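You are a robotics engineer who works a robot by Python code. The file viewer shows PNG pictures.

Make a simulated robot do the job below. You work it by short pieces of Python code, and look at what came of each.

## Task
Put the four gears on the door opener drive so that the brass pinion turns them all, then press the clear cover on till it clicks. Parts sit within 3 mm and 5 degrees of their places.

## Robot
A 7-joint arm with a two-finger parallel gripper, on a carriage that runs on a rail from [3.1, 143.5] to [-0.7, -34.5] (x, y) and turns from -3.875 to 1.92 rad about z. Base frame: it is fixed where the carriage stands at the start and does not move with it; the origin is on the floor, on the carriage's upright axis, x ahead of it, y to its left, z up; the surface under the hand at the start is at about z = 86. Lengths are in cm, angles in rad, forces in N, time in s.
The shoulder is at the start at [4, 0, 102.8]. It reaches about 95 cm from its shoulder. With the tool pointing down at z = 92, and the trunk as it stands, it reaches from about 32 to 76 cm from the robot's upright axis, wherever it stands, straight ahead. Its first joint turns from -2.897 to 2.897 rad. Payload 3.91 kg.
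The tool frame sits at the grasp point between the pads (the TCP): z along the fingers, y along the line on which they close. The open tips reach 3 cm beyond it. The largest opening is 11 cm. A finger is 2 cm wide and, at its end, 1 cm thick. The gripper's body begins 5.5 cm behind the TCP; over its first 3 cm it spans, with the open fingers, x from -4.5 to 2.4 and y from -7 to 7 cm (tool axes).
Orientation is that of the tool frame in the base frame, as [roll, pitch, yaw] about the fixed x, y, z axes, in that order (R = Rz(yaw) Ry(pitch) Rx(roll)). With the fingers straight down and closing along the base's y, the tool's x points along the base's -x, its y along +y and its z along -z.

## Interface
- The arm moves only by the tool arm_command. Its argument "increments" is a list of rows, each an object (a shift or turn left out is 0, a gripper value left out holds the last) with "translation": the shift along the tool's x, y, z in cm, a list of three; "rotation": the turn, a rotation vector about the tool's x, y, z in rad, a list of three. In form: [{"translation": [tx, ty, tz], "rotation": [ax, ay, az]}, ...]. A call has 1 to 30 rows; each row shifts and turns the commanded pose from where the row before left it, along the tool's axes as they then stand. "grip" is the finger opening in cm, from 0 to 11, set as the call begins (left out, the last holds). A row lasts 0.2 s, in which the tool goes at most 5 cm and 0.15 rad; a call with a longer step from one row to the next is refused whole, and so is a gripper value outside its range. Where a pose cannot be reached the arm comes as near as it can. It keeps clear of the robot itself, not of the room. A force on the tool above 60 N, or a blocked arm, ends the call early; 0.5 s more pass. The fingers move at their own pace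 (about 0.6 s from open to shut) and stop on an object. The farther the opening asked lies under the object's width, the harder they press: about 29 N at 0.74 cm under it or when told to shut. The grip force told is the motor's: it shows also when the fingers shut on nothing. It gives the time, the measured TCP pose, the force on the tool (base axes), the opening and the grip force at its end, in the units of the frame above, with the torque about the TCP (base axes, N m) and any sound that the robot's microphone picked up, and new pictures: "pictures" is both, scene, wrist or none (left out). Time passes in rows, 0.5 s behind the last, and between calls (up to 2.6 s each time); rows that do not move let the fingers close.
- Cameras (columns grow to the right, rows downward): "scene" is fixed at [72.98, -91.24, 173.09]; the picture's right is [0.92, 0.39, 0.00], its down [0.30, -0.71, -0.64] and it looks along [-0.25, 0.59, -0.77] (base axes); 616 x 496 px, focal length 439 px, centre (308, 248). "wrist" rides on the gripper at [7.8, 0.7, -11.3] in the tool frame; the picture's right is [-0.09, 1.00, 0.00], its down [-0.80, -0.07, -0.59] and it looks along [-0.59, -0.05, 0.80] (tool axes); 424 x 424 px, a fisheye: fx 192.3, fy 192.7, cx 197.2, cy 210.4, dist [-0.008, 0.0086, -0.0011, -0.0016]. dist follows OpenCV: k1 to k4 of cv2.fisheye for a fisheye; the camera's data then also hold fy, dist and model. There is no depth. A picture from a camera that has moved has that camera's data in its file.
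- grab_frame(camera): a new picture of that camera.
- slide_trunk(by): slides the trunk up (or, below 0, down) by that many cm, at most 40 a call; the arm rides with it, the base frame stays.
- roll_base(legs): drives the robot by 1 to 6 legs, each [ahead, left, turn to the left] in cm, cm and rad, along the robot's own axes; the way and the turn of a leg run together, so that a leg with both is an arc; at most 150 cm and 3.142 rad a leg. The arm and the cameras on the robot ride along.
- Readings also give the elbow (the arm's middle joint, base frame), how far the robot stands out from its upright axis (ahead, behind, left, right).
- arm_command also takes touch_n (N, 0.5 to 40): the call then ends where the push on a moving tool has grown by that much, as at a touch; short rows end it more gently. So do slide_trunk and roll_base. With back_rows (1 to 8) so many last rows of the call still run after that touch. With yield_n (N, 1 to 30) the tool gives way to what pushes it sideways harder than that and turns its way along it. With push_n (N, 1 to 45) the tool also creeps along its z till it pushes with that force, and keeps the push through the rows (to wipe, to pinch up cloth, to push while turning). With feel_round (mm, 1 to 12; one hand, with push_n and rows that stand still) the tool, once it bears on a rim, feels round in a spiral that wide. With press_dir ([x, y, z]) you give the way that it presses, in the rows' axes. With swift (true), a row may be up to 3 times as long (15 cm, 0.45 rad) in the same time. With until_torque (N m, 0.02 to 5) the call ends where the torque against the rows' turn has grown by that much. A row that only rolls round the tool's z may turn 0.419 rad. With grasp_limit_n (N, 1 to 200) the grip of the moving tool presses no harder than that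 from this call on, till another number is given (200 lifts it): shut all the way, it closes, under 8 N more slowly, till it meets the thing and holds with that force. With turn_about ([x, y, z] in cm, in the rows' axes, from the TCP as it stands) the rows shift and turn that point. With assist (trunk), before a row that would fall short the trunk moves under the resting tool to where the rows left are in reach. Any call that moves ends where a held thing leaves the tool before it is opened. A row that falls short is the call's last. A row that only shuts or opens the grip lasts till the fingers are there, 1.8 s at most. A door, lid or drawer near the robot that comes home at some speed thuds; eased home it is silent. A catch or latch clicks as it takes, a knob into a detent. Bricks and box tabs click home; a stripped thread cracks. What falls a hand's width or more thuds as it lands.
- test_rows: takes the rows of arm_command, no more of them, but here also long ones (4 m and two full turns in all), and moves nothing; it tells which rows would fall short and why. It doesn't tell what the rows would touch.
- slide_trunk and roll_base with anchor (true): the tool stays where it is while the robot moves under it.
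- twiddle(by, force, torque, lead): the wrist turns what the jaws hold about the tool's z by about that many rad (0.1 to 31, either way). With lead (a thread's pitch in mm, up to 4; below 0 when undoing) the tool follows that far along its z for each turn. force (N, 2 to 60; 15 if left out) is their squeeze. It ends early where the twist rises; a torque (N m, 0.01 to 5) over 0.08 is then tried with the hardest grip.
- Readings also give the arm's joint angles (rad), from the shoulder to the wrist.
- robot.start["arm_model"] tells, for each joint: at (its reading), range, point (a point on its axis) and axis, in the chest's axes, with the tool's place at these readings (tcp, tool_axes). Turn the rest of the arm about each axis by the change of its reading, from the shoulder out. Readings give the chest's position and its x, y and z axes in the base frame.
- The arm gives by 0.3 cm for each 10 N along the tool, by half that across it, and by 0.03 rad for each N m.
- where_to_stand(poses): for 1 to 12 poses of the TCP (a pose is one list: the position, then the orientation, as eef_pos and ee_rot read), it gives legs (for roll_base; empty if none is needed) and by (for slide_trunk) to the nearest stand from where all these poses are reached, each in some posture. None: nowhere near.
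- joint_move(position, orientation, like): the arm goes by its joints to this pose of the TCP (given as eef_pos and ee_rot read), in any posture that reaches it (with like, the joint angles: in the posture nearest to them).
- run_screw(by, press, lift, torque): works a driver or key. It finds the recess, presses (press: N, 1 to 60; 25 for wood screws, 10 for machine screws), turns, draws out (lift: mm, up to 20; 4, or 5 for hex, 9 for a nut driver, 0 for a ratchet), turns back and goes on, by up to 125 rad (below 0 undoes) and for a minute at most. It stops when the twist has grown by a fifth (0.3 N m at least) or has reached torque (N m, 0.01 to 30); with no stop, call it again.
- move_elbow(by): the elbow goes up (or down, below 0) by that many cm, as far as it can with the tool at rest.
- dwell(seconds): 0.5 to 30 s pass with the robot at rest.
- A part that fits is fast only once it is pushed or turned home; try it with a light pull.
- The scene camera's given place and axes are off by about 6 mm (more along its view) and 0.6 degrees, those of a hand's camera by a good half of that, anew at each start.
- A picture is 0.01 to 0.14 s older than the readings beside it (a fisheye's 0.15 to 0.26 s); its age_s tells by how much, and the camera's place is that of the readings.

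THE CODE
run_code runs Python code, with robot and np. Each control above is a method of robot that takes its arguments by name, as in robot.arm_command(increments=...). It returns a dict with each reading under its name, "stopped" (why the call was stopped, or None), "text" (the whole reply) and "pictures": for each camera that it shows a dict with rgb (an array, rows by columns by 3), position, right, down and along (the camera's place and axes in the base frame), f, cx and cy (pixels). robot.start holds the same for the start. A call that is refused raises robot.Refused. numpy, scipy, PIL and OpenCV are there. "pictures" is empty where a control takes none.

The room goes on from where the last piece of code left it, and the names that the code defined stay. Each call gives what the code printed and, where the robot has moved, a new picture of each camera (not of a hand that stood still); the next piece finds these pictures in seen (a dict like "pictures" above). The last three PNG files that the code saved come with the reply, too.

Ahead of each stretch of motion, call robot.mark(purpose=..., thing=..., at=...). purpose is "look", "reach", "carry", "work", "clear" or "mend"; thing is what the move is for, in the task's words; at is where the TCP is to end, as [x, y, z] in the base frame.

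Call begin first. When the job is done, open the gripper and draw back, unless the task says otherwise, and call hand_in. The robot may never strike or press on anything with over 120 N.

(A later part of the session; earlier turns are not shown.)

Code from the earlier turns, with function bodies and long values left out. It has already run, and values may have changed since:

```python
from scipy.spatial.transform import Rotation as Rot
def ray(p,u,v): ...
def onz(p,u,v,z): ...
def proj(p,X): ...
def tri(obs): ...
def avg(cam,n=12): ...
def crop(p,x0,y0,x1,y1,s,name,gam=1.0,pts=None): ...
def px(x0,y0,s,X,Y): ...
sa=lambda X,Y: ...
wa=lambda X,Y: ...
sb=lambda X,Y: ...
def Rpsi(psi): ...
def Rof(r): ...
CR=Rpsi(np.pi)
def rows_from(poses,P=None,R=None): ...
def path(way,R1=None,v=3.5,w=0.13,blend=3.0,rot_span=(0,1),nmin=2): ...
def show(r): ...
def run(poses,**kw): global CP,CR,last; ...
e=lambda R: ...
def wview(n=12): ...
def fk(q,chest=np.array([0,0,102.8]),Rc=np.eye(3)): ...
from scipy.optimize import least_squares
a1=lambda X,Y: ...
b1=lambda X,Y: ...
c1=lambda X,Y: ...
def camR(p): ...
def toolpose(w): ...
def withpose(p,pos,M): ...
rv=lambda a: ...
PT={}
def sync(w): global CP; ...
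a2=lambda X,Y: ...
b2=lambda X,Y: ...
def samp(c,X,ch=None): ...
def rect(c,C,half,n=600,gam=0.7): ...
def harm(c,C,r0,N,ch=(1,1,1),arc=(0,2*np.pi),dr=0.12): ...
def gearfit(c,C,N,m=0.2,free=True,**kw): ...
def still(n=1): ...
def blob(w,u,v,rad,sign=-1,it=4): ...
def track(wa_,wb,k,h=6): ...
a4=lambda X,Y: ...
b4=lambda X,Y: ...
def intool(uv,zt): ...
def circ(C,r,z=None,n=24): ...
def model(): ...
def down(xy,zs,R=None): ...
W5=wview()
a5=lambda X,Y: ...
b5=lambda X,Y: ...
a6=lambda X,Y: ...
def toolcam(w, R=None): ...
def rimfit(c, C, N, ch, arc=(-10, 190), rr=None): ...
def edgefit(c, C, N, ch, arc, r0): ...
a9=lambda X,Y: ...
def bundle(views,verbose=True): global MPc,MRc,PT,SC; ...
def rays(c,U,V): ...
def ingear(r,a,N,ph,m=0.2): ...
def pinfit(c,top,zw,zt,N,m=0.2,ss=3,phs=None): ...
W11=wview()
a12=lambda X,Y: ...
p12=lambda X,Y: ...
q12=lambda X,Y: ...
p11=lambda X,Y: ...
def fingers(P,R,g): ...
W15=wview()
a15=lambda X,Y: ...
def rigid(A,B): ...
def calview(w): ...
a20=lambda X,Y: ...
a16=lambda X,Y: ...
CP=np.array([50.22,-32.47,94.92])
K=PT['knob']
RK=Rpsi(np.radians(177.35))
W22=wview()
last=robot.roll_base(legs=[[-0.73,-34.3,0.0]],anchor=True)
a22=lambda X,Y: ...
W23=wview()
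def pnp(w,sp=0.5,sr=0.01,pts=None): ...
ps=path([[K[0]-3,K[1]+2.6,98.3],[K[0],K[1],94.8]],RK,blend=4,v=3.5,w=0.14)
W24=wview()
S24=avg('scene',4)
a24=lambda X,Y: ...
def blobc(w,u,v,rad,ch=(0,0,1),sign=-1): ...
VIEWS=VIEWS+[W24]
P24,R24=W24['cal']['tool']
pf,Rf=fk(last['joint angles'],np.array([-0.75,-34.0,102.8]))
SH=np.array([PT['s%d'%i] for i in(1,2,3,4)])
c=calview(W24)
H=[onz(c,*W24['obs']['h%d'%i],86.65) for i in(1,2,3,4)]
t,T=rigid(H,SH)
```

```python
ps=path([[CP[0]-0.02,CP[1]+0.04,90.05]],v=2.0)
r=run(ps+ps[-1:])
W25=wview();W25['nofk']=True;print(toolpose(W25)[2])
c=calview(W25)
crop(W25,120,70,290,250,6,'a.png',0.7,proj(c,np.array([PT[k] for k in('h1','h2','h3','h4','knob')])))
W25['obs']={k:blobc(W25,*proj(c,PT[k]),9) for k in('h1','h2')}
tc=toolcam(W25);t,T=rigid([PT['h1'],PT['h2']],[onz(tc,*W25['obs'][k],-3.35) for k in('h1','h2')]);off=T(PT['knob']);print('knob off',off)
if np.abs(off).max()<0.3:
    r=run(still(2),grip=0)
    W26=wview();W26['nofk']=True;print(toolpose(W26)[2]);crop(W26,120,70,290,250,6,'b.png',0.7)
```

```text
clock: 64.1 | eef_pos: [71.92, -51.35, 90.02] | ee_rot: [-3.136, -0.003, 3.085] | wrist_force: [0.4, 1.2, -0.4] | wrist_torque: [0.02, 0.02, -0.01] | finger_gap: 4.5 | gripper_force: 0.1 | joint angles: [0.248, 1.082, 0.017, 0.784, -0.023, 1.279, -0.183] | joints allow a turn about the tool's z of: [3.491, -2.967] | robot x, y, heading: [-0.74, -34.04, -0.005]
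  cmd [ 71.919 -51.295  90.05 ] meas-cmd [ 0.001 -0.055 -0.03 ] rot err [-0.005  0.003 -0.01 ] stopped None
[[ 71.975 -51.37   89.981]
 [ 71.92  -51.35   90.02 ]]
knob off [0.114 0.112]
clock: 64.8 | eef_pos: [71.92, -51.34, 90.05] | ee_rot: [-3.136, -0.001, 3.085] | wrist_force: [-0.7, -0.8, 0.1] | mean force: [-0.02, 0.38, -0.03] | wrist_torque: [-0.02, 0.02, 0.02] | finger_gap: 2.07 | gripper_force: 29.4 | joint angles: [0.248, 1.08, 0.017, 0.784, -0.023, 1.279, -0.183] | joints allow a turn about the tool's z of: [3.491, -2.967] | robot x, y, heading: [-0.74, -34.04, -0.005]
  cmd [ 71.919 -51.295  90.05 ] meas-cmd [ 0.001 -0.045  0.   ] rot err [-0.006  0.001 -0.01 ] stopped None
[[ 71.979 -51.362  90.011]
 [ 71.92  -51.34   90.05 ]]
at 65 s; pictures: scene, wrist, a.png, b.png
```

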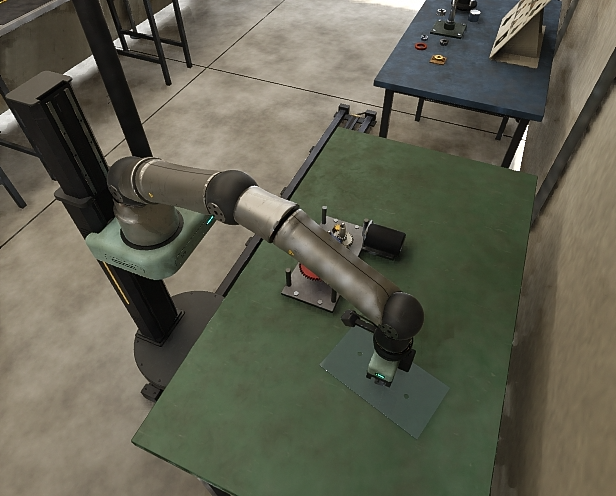

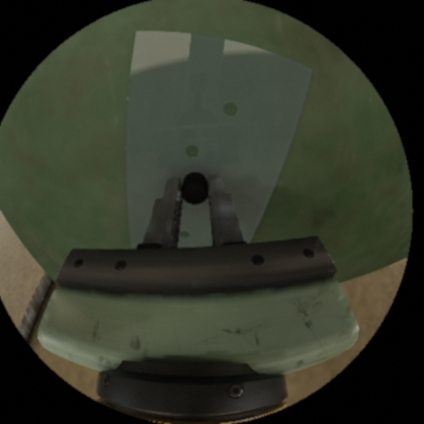

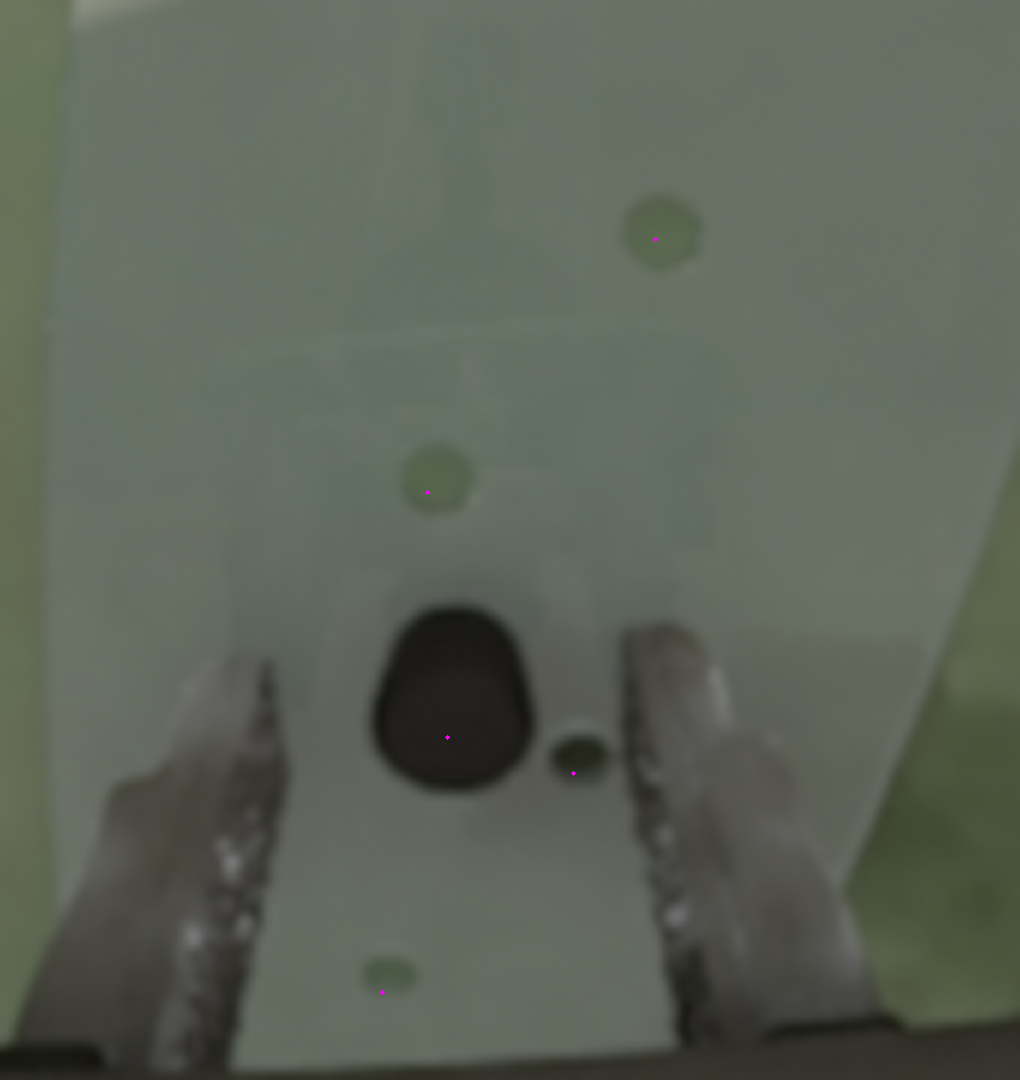

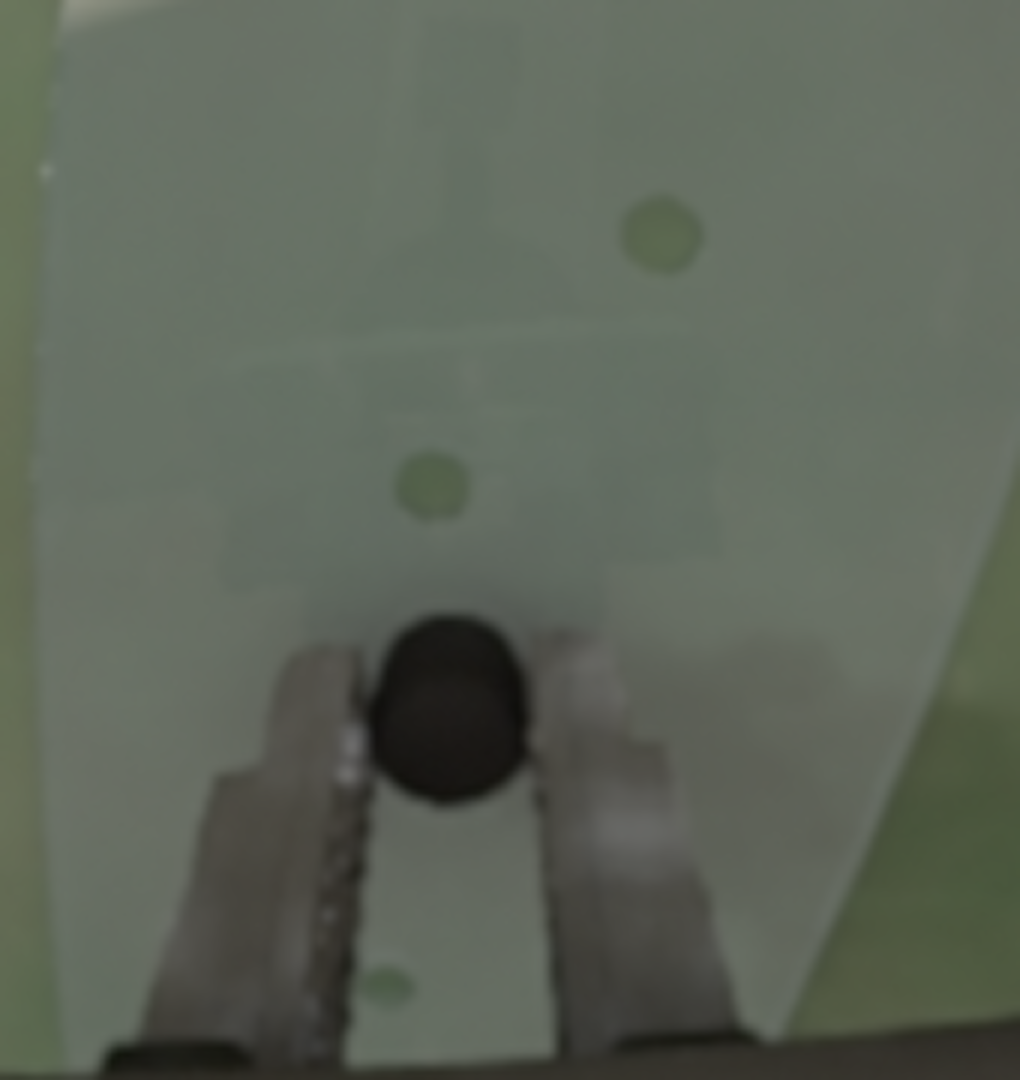

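```python
a26=lambda X,Y:px(120,70,6,X,Y)
W26['obs']={'h1':blobc(W26,*a26(661,235),10),'h2':blobc(W26,*a26(433,486),10),'h4':a26(387,987),'knob':a26(448,735)}
print(W26['obs'])
SH=np.array([PT['s%d'%i] for i in(1,2,3,4)])
tc=toolcam(W26)
for zz in(-3.2,-3.3,-3.4,-3.5):
    H=[onz(tc,*W26['obs'][k],zz) for k in('h1','h2','h4')];t,T=rigid(H,SH[[0,1,3]]);print(zz,90+np.degrees(t),T([0,0]),(T(H)-SH[[0,1,3],:2]).ravel())
c=calview(W26);H=[onz(c,*W26['obs'][k],86.68) for k in('h1','h2','h4')];t,T=rigid(H,SH[[0,1,3]]);tg=T(c['tool'][0]);print(np.degrees(t),tg,(T(H)-SH[[0,1,3],:2]).ravel())
RT=rv([0,0,t])@CR
ps=path([[70.6,-50.2,100.0],[tg[0]+1.5,tg[1]-1.8,100.0],[tg[0],tg[1],98.6]],RT,blend=3.5,v=3.2,w=0.125,rot_span=(0.27,0.97))
print(len(ps),robot.test_rows(increments=rows_from(ps))['text'])
print(np.array([np.r_[p,np.degrees(np.arctan2(R[1,0],R[0,0]))] for p,R in ps]))
```

```text
{'h1': (229.83280308971723, 108.70089820802319), 'h2': (191.55817811106886, 150.6514324221585), 'h4': (184.08333333333331, 234.08333333333334), 'knob': (194.25, 192.08333333333331)}
-3.2 102.55854134052544 [ 50.434 -26.508] [-0.    -0.011 -0.002 -0.006  0.002  0.017]
-3.3 102.55854134052544 [ 50.426 -26.461] [ 0.01   0.027 -0.008  0.006 -0.002 -0.033]
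-3.4 102.55854134052544 [ 50.418 -26.414] [ 0.02   0.066 -0.014  0.018 -0.006 -0.083]
-3.5 102.55854134052544 [ 50.411 -26.368] [ 0.03   0.104 -0.02   0.03  -0.009 -0.133]
-74.14646455669796 [ 50.438 -26.44 ] [ 0.015  0.047 -0.011  0.01  -0.004 -0.057]
17 every row is in reach
[[ 71.782 -51.181  91.086 177.35 ]
 [ 71.507 -50.953  93.158 177.35 ]
 [ 71.164 -50.668  95.748 177.35 ]
 [ 70.641 -50.168  98.257 177.35 ]
 [ 69.288 -48.648  99.81  177.061]
 [ 67.593 -46.662 100.    170.183]
 [ 65.891 -44.659 100.    163.305]
 [ 64.19  -42.656 100.    156.427]
 [ 62.488 -40.654 100.    149.549]
 [ 60.786 -38.651 100.    142.67 ]
 [ 59.084 -36.648 100.    135.792]
 [ 57.382 -34.646 100.    128.914]
 [ 55.68  -32.643 100.    122.036]
 [ 53.979 -30.64   99.997 115.158]
 [ 52.285 -28.642  99.816 108.28 ]
 [ 51.016 -27.133  99.139 103.204]
 [ 50.438 -26.44   98.6   103.204]]
at 65 s; pictures: scene, wrist
```

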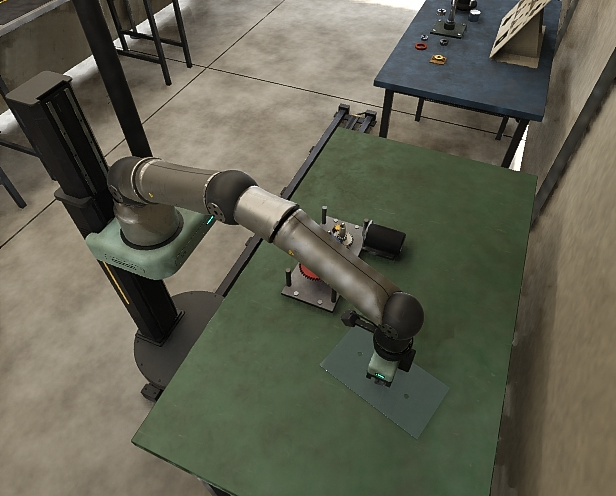

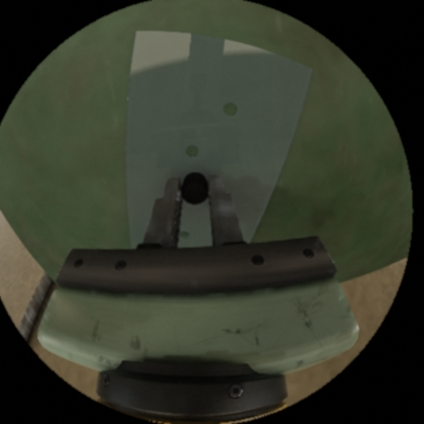

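```python
robot.mark(purpose='carry',thing='clear cover',at=[float(tg[0]),float(tg[1]),96.7])
r=run(ps+ps[-1:]*2)
W27=wview();W27['nofk']=True;print(toolpose(W27)[2])
crop(W27,120,70,290,250,6,'a.png',0.7)
crop(W27,100,10,340,250,4,'b.png',0.7)
S27=avg('scene',4);crop(S27,270,185,390,315,8,'c.png',0.7)
```

```text
clock: 68.7 | eef_pos: [50.6, -26.21, 98.73] | ee_rot: [-3.138, 0.0, 1.796] | wrist_force: [-0.2, 0.0, -1.5] | mean force: [0.16, 0.62, -1.63] | wrist_torque: [-0.01, 0.03, -0.01] | finger_gap: 2.07 | gripper_force: 29.0 | joint angles: [-0.33, 0.354, -0.199, 1.847, 0.084, 0.953, 1.431] | joints allow a turn about the tool's z of: [2.443, -5.411] | robot x, y, heading: [-0.74, -34.04, -0.005]
  cmd [ 50.438 -26.44   98.6  ] meas-cmd [0.162 0.23  0.13 ] rot err [-0.001  0.003 -0.005] stopped None
[[ 50.694 -26.229  98.715]
 [ 50.6   -26.21   98.73 ]]
at 69 s; pictures: scene, wrist, a.png, b.png, c.png
```

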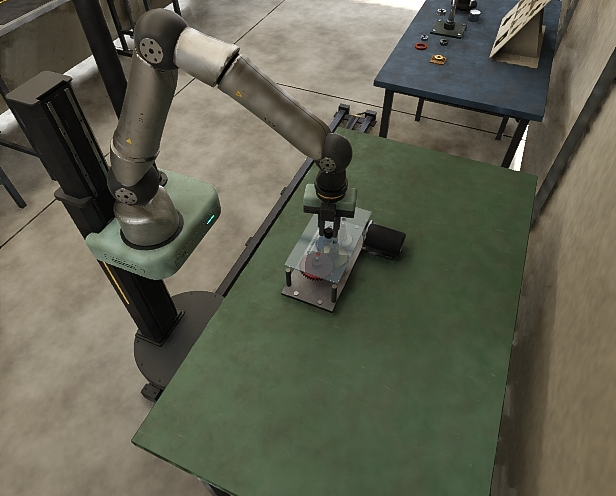

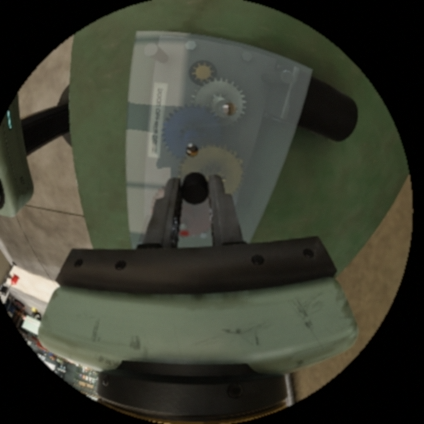

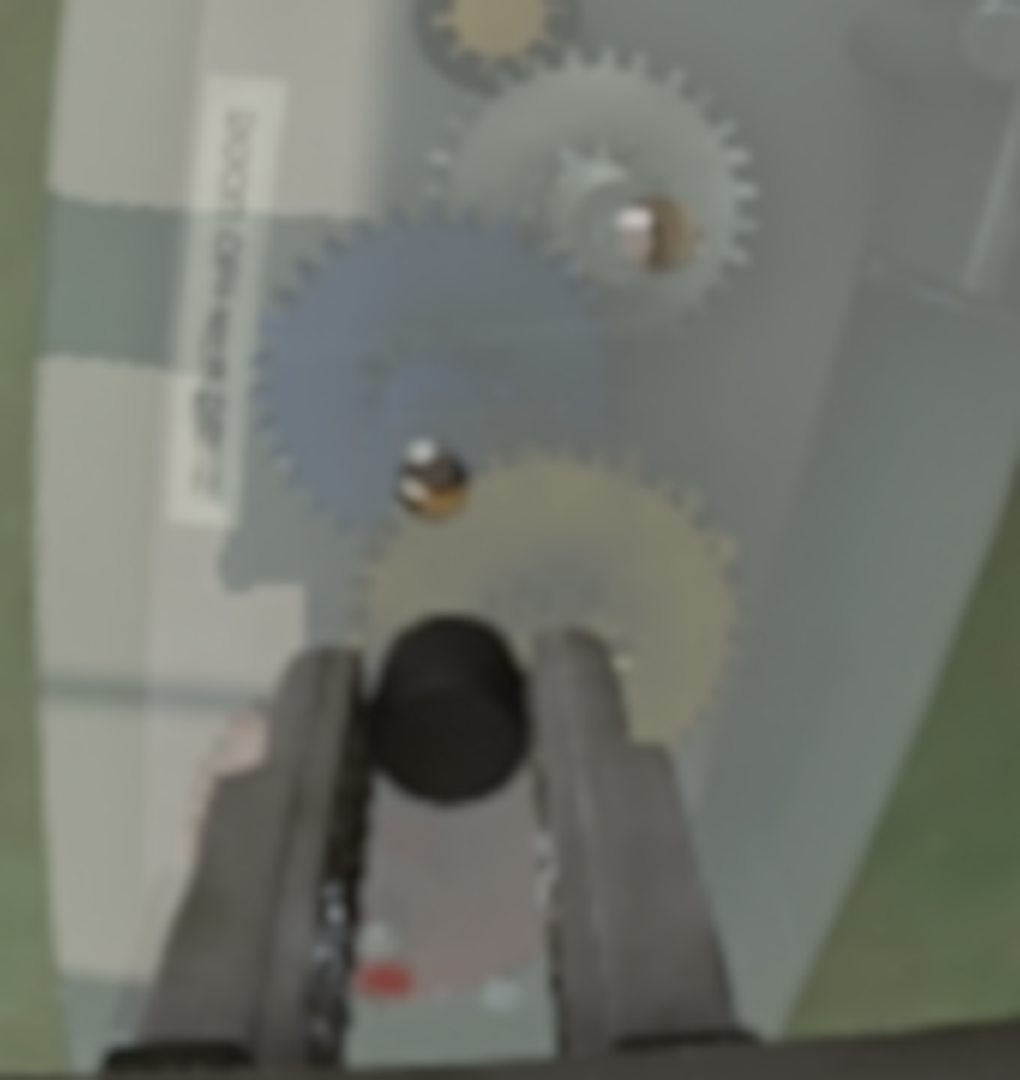

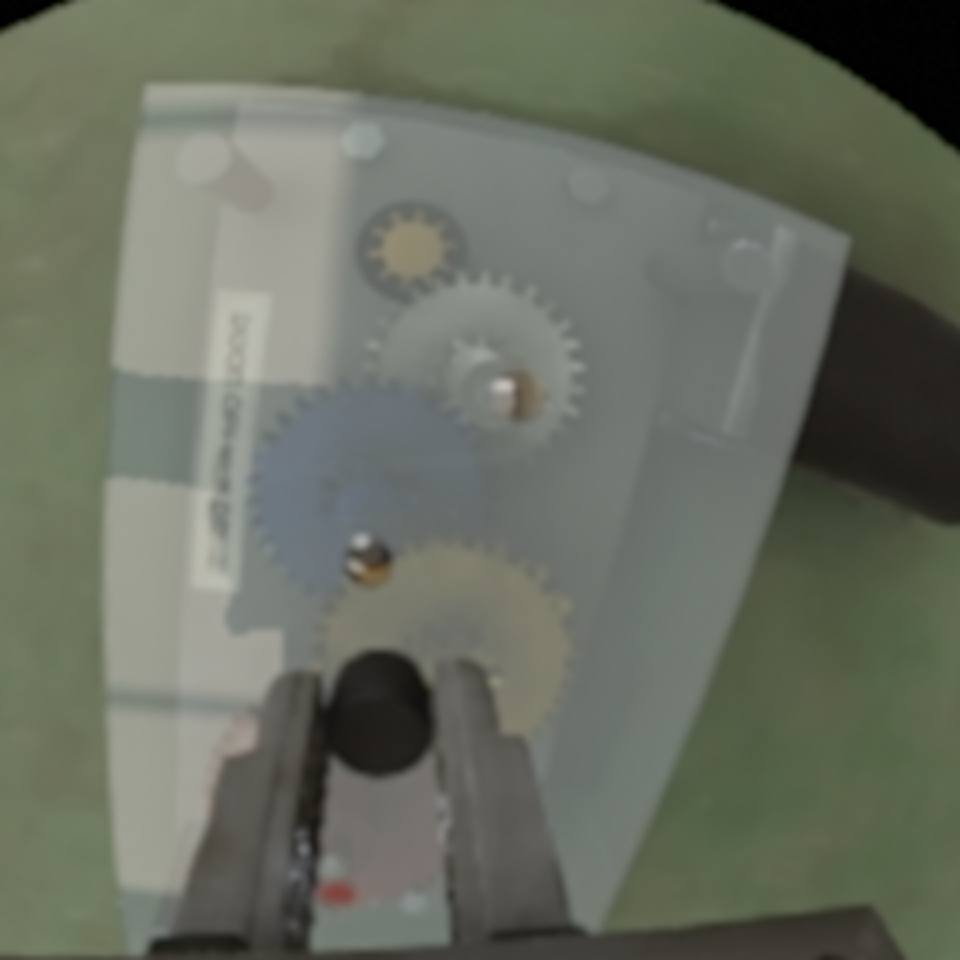

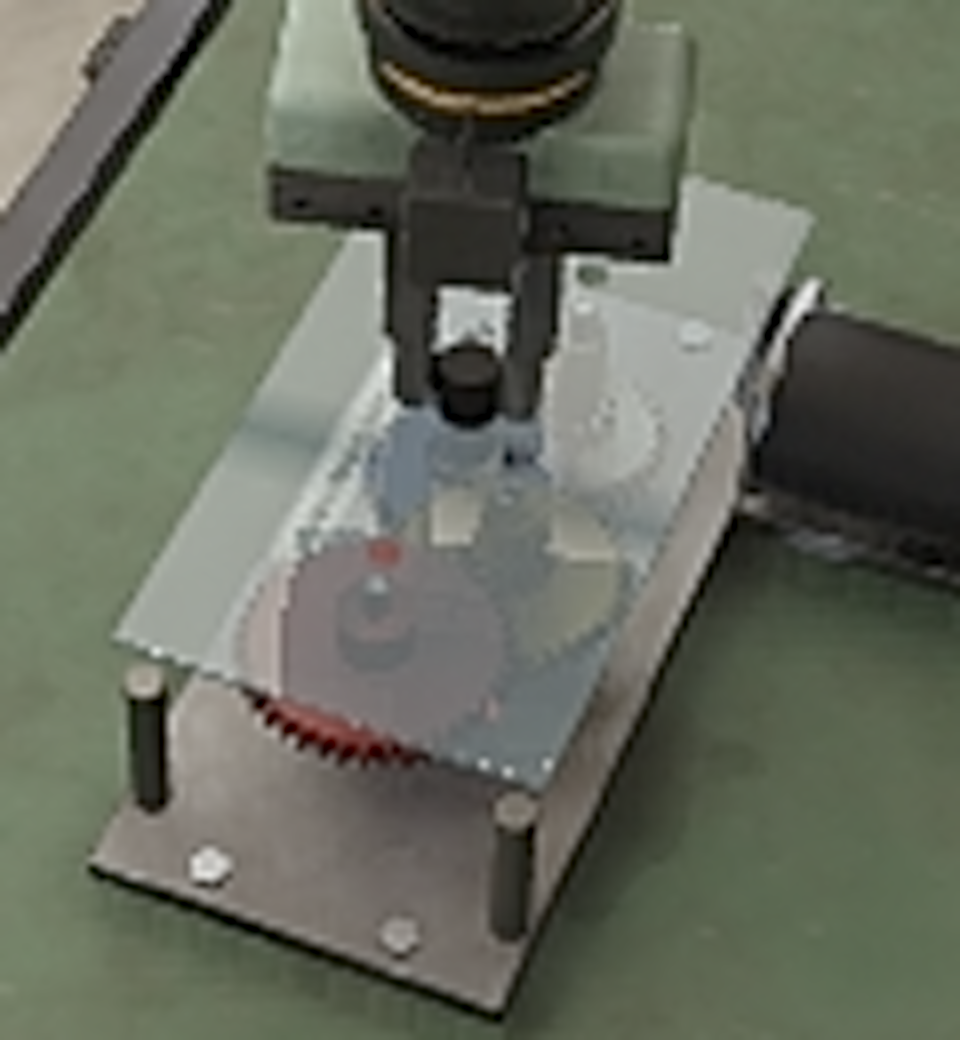

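```python
b27=lambda X,Y:px(100,10,4,X,Y);s27=lambda X,Y:px(270,185,8,X,Y)
W27['obs']={'pin':a26(497,17),'pD':a26(996,42),'pC':b27(204,159),'bC':b27(363,141),'bD':b27(588,185),'lab4':a26(206,72),'lab3':a26(288,79),'lab1':a26(167,523),'lab2':a26(237,528),'s1':a26(640,230),'s2':a26(425,458),'s4':a26(379,938)}
c=pnp(W27,0.3,np.array([.003,.003,.01]));P27,R27=c['tool'];print(P27,np.degrees(np.arctan2(R27[1,0],R27[0,0])),R27[:,2])
P26,R26=calview(W26)['tool']
Ht={k:R26.T@(onz(calview(W26),*W26['obs'][k],86.7)-P26) for k in('h1','h2','h4')}
Hn=[P27+R27@Ht[k] for k in('h1','h2','h4')];print(np.array(Hn)-SH[[0,1,3]])
t,T=rigid(Hn,SH[[0,1,3]]);print(np.degrees(t),T(P27),T(P27)-P27[:2],'cmd',CP)
for k,q,s in(('h1',s27(592,273),0),('h4',s27(384,551),3)):
    X=tri([(SC,*q),(c,*W26['obs'][k])]);print(k,X[0]-SH[s],X[1])
```

```text
pnp d [-0.084 -0.076  0.091  0.006 -0.001 -0.001] rms px 0.4928366151782342
[ 50.563 -26.295  98.813] 102.79211014705874 [-0.002  0.005 -1.   ]
[[0.119 0.215 1.537]
 [0.112 0.174 1.511]
 [0.155 0.121 1.477]]
-0.23652668711686056 [ 50.43  -26.464] [-0.133 -0.169] cmd [ 50.438 -26.44   98.6  ]
h1 [0.105 0.211 1.554] [0.01, 0.01]
h4 [0.149 0.168 1.528] [0.0, 0.0]
at 69 s; pictures: none, as the robot has not moved
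```

```python
zs=[98.25,97.95,97.7,97.5,97.3,97.1,96.9,96.75,96.6,96.45,96.3,96.2]
r=run(down((CP[0]-0.10,CP[1]-0.12),zs,rv([0,0,-0.003])@CR),touch_n=6)
W28=wview();W28['nofk']=True;print(toolpose(W28)[2])
crop(W28,120,70,290,250,6,'a.png',0.7)
S28=avg('scene',4);crop(S28,270,185,390,315,8,'c.png',0.7)
```

```text
clock: 71.3 | eef_pos: [50.43, -26.39, 96.78] | ee_rot: [-3.137, 0.003, 1.786] | wrist_force: [-3.7, -2.1, 0.2] | wrist_torque: [-0.04, -0.04, 0.01] | finger_gap: 2.07 | gripper_force: 29.0 | joint angles: [-0.325, 0.379, -0.199, 1.871, 0.091, 0.906, 1.429] | joints allow a turn about the tool's z of: [2.443, -5.411] | robot x, y, heading: [-0.74, -34.04, -0.005] | heard: snap | stopped in row 11: the force on the tool changed by as much as was asked; the commanded pose now lies on the row's line, as far along as the tool got
  cmd [ 50.338 -26.56   96.2  ] meas-cmd [0.092 0.17  0.58 ] rot err [-0.004  0.004 -0.012] stopped stopped in row 11: the force on the tool changed by as much as was asked; the commanded pose now lies on the row's line, as far along as the tool got
[[ 50.417 -26.508  96.857]
 [ 50.43  -26.39   96.78 ]]
at 71 s; pictures: scene, wrist, a.png, c.png
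```

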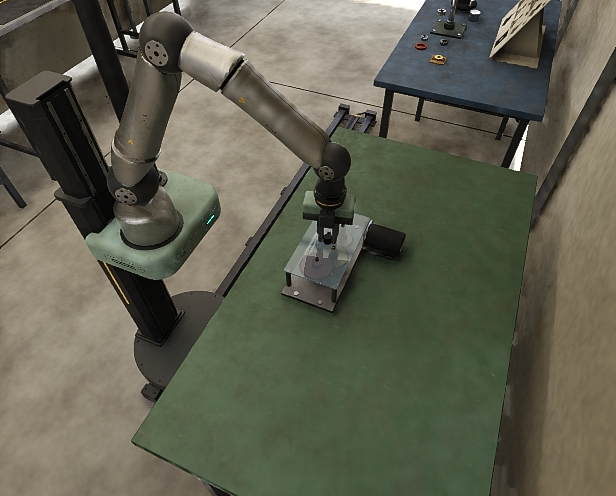

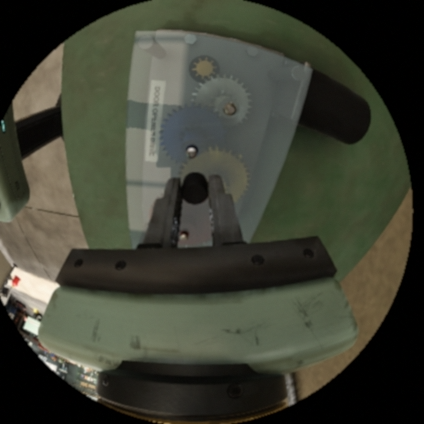

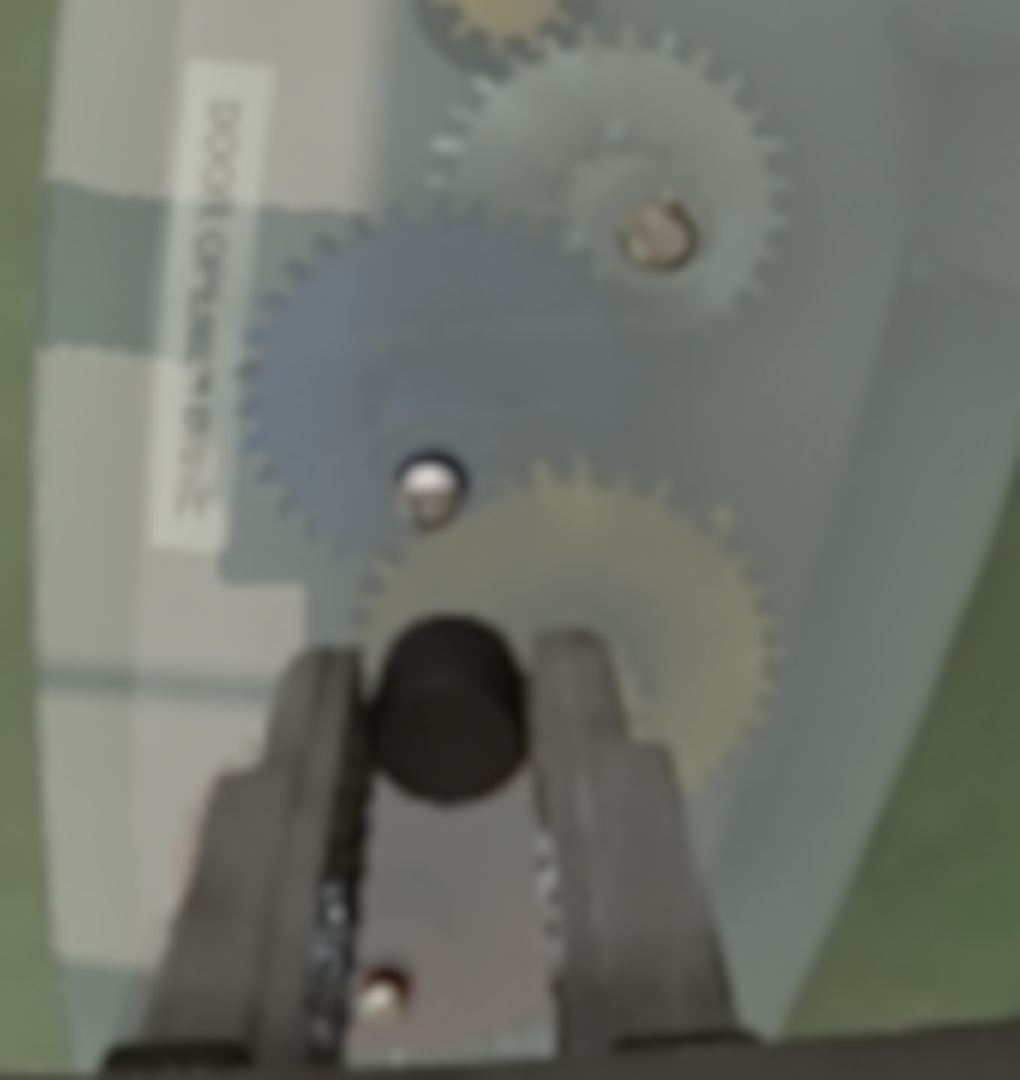

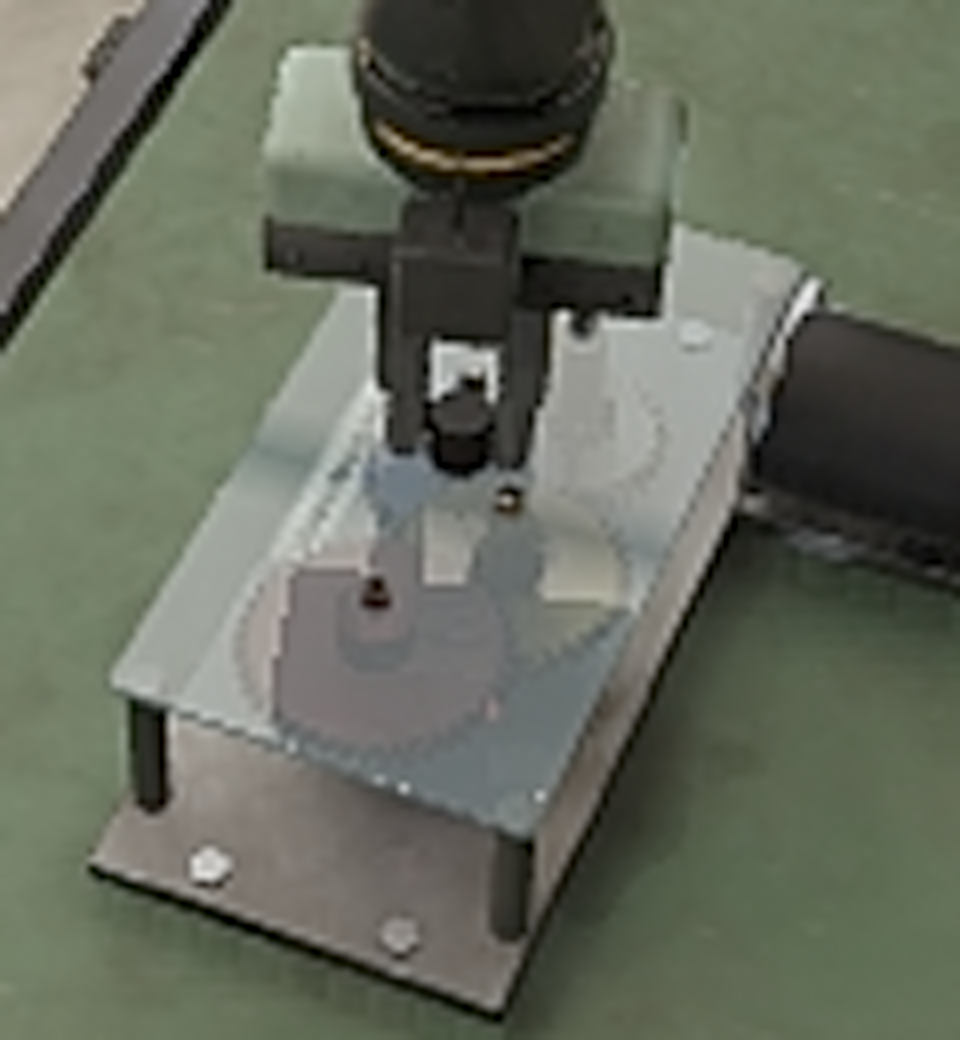

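```python
CP[2]=96.8
robot.mark(purpose='work',thing='clear cover',at=[50.43,-26.45,96.7])
r=run(down(CP[:2],[96.55,96.3,96.3,96.3,96.3]))
print(toolpose(dict(wview(2),nofk=True))[2])
if r['stopped'] is None:
    r=run(down(CP[:2],[96.6,96.85,97.0,97.0,97.0,97.0]))
W29=wview();W29['nofk']=True;print(toolpose(W29)[2])
crop(W29,120,70,290,250,6,'a.png',0.7)
```

```text
clock: 72.4 | eef_pos: [50.43, -26.39, 96.78] | ee_rot: [-3.137, 0.003, 1.786] | wrist_force: [-2.9, -3.8, 9.8] | mean force: [-2.67, -2.42, 9.48] | wrist_torque: [-0.05, 0.26, -0.02] | finger_gap: 2.07 | gripper_force: 28.6 | joint angles: [-0.326, 0.38, -0.199, 1.869, 0.091, 0.906, 1.431] | joints allow a turn about the tool's z of: [2.443, -5.411] | robot x, y, heading: [-0.74, -34.05, -0.005]
  cmd [ 50.338 -26.56   96.3  ] meas-cmd [0.092 0.17  0.48 ] rot err [-0.004  0.004 -0.012] stopped None
[[ 50.409 -26.508  96.857]
 [ 50.43  -26.39   96.78 ]]
clock: 73.7 | eef_pos: [50.43, -26.39, 96.78] | ee_rot: [-3.137, 0.001, 1.786] | wrist_force: [-2.5, -1.2, -7.5] | mean force: [-2.75, -1.18, -7.44] | wrist_torque: [-0.09, 0.18, -0.06] | finger_gap: 2.07 | gripper_force: 28.1 | joint angles: [-0.325, 0.379, -0.199, 1.871, 0.093, 0.906, 1.429] | joints allow a turn about the tool's z of: [2.443, -5.411] | robot x, y, heading: [-0.74, -34.04, -0.005]
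  cmd [ 50.338 -26.56   97.   ] meas-cmd [ 0.092  0.17  -0.22 ] rot err [-0.002  0.004 -0.012] stopped None
[[ 50.413 -26.493  96.856]
 [ 50.43  -26.39   96.78 ]]
at 74 s; pictures: scene, wrist, a.png
```

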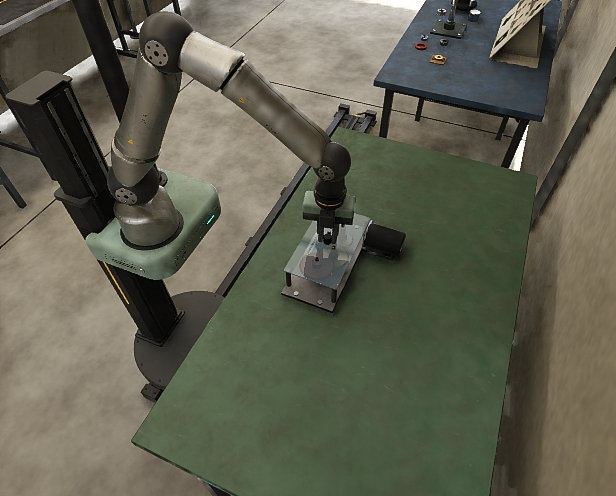

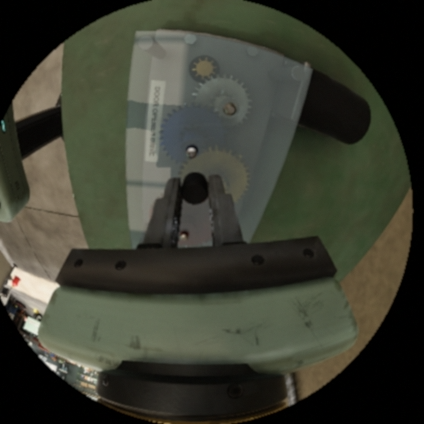

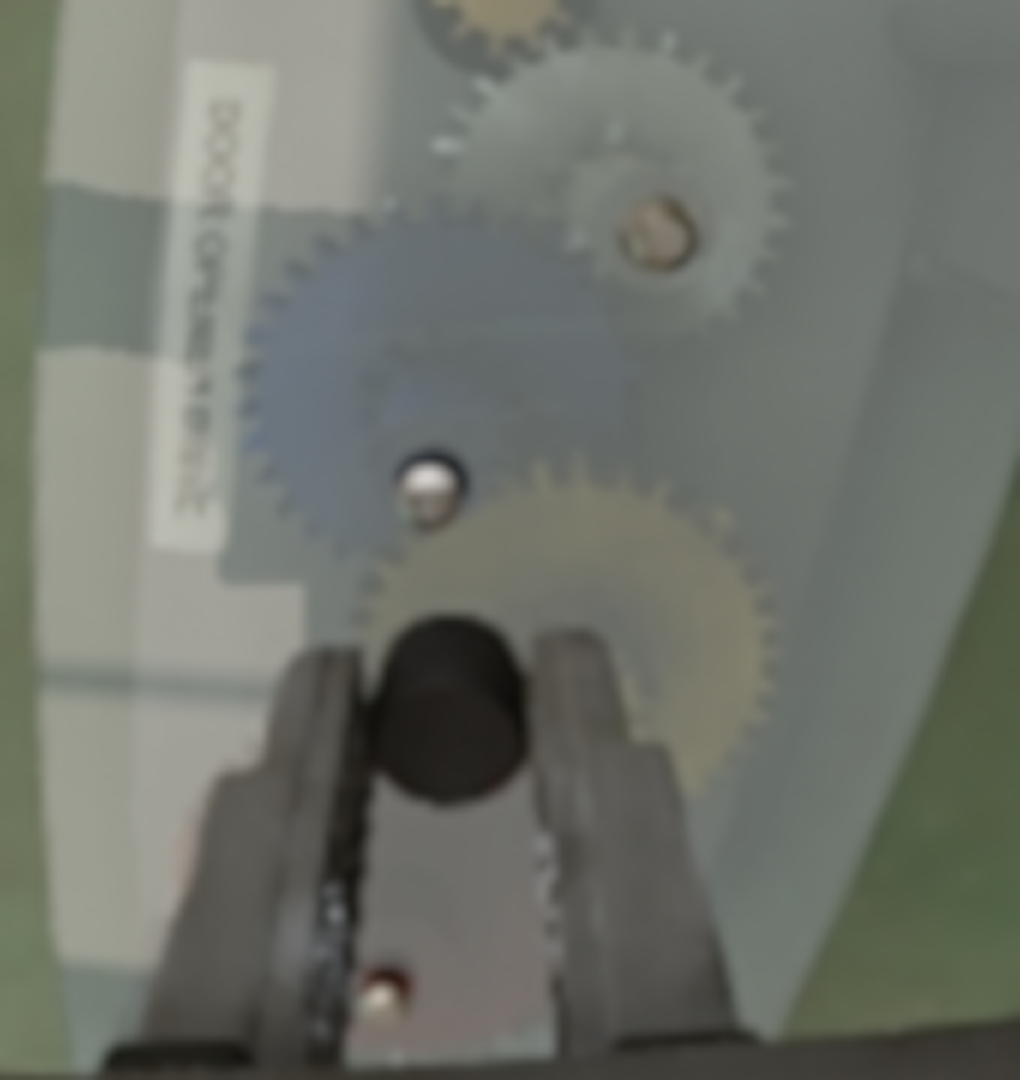

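```python
robot.mark(purpose='clear',thing='clear cover',at=[47.0,-26.5,112.0])
r=run(down(CP[:2],[96.8]),grip=5.0)
ps=path([[CP[0],CP[1],104.0],[47.0,-26.5,112.0]],blend=4,v=4.0)
r=run(ps+ps[-1:])
W30=wview();W30['nofk']=True
crop(W30,140,50,310,220,6,'a.png',0.7)
S30=avg('scene',4)
H=[PT['h%d'%i] for i in(1,2,3,4)];t,T=rigid(H,SH);C=np.c_[T([PT['c%d'%i] for i in(1,2,3,4)]),np.full(4,93.45)]
crop(S30,270,195,390,315,9,'c.png',0.7,proj(SC,np.vstack([C,SH])))
```

```text
clock: 74.4 | eef_pos: [50.62, -26.22, 96.87] | ee_rot: [-3.137, 0.001, 1.786] | wrist_force: [0.1, 0.4, 0.7] | wrist_torque: [-0.01, 0.01, 0.0] | finger_gap: 4.98 | gripper_force: 0.1 | joint angles: [-0.326, 0.38, -0.199, 1.866, 0.093, 0.909, 1.433] | joints allow a turn about the tool's z of: [2.443, -5.411] | robot x, y, heading: [-0.74, -34.04, -0.005]
  cmd [ 50.338 -26.56   96.8  ] meas-cmd [0.282 0.34  0.07 ] rot err [-0.002  0.004 -0.012] stopped None
clock: 76.2 | eef_pos: [47.08, -26.03, 112.22] | ee_rot: [-3.139, 0.001, 1.787] | wrist_force: [-0.2, -0.4, -0.5] | wrist_torque: [0.0, 0.02, 0.02] | finger_gap: 4.98 | gripper_force: 0.0 | joint angles: [-0.365, 0.145, -0.206, 1.733, 0.03, 1.269, 1.499] | joints allow a turn about the tool's z of: [1.571, -4.538] | robot x, y, heading: [-0.74, -34.04, -0.005]
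  cmd [ 47.  -26.5 112. ] meas-cmd [0.08 0.47 0.22] rot err [-0.002  0.002 -0.011] stopped None
at 76 s; pictures: scene, wrist, a.png, c.png
```

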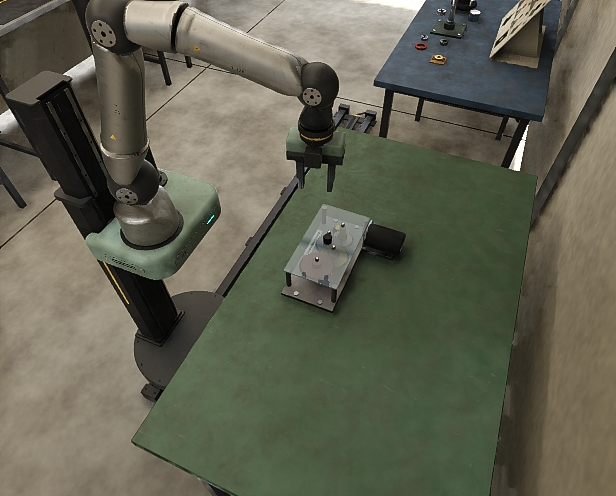

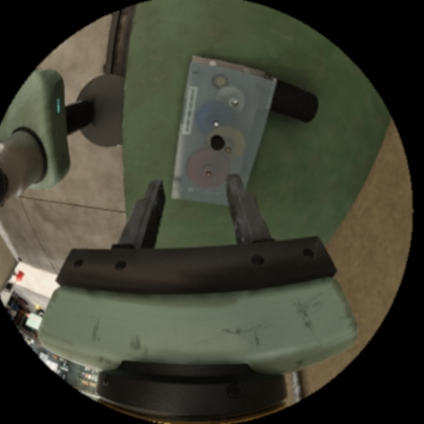

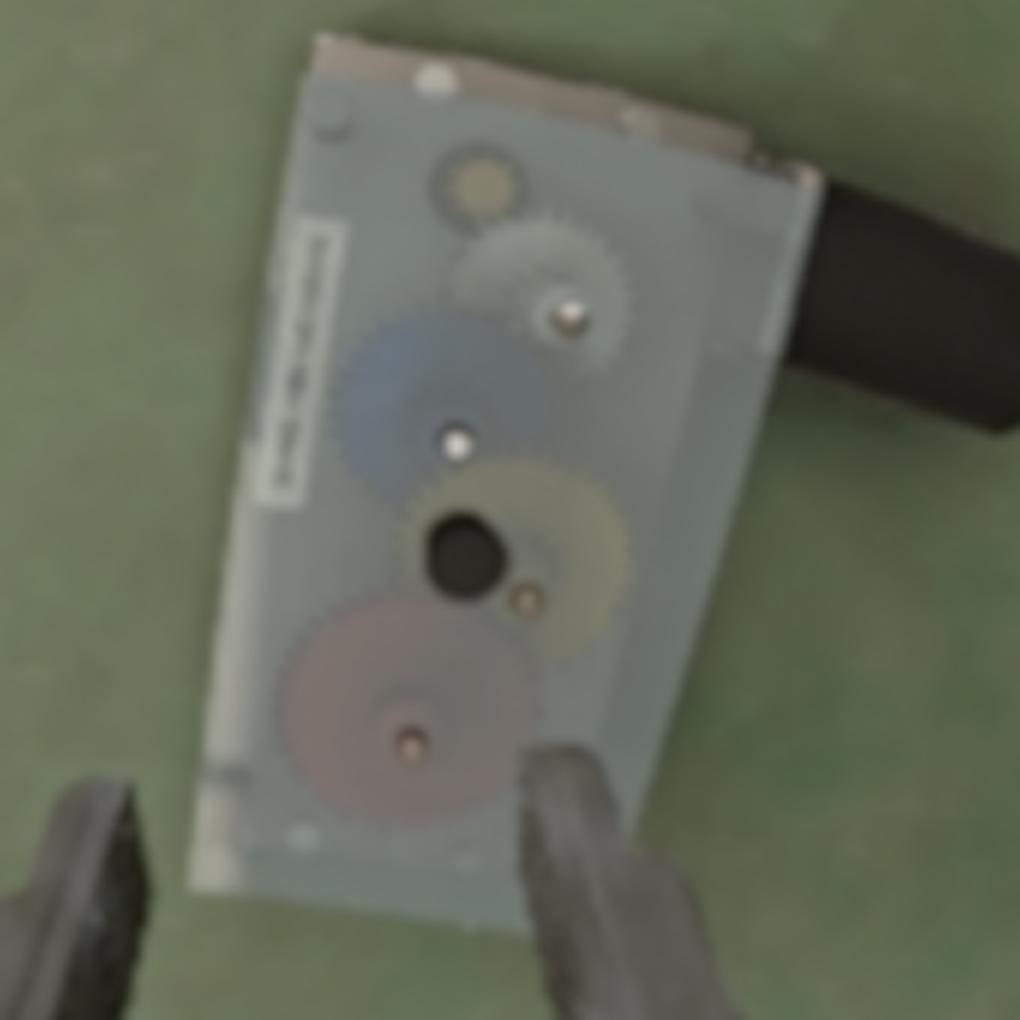

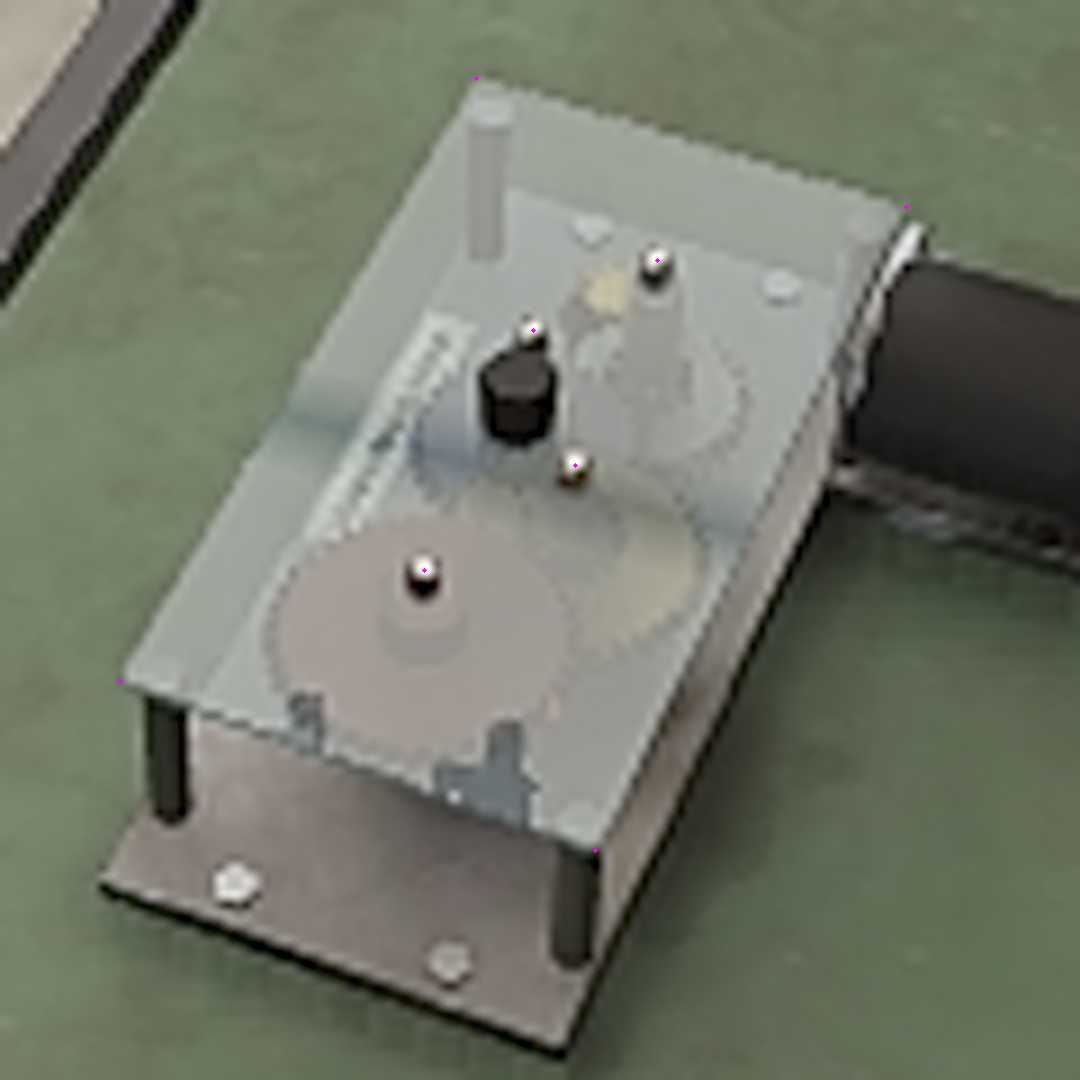

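Request:
hand_in()

```text
Handed in.
```

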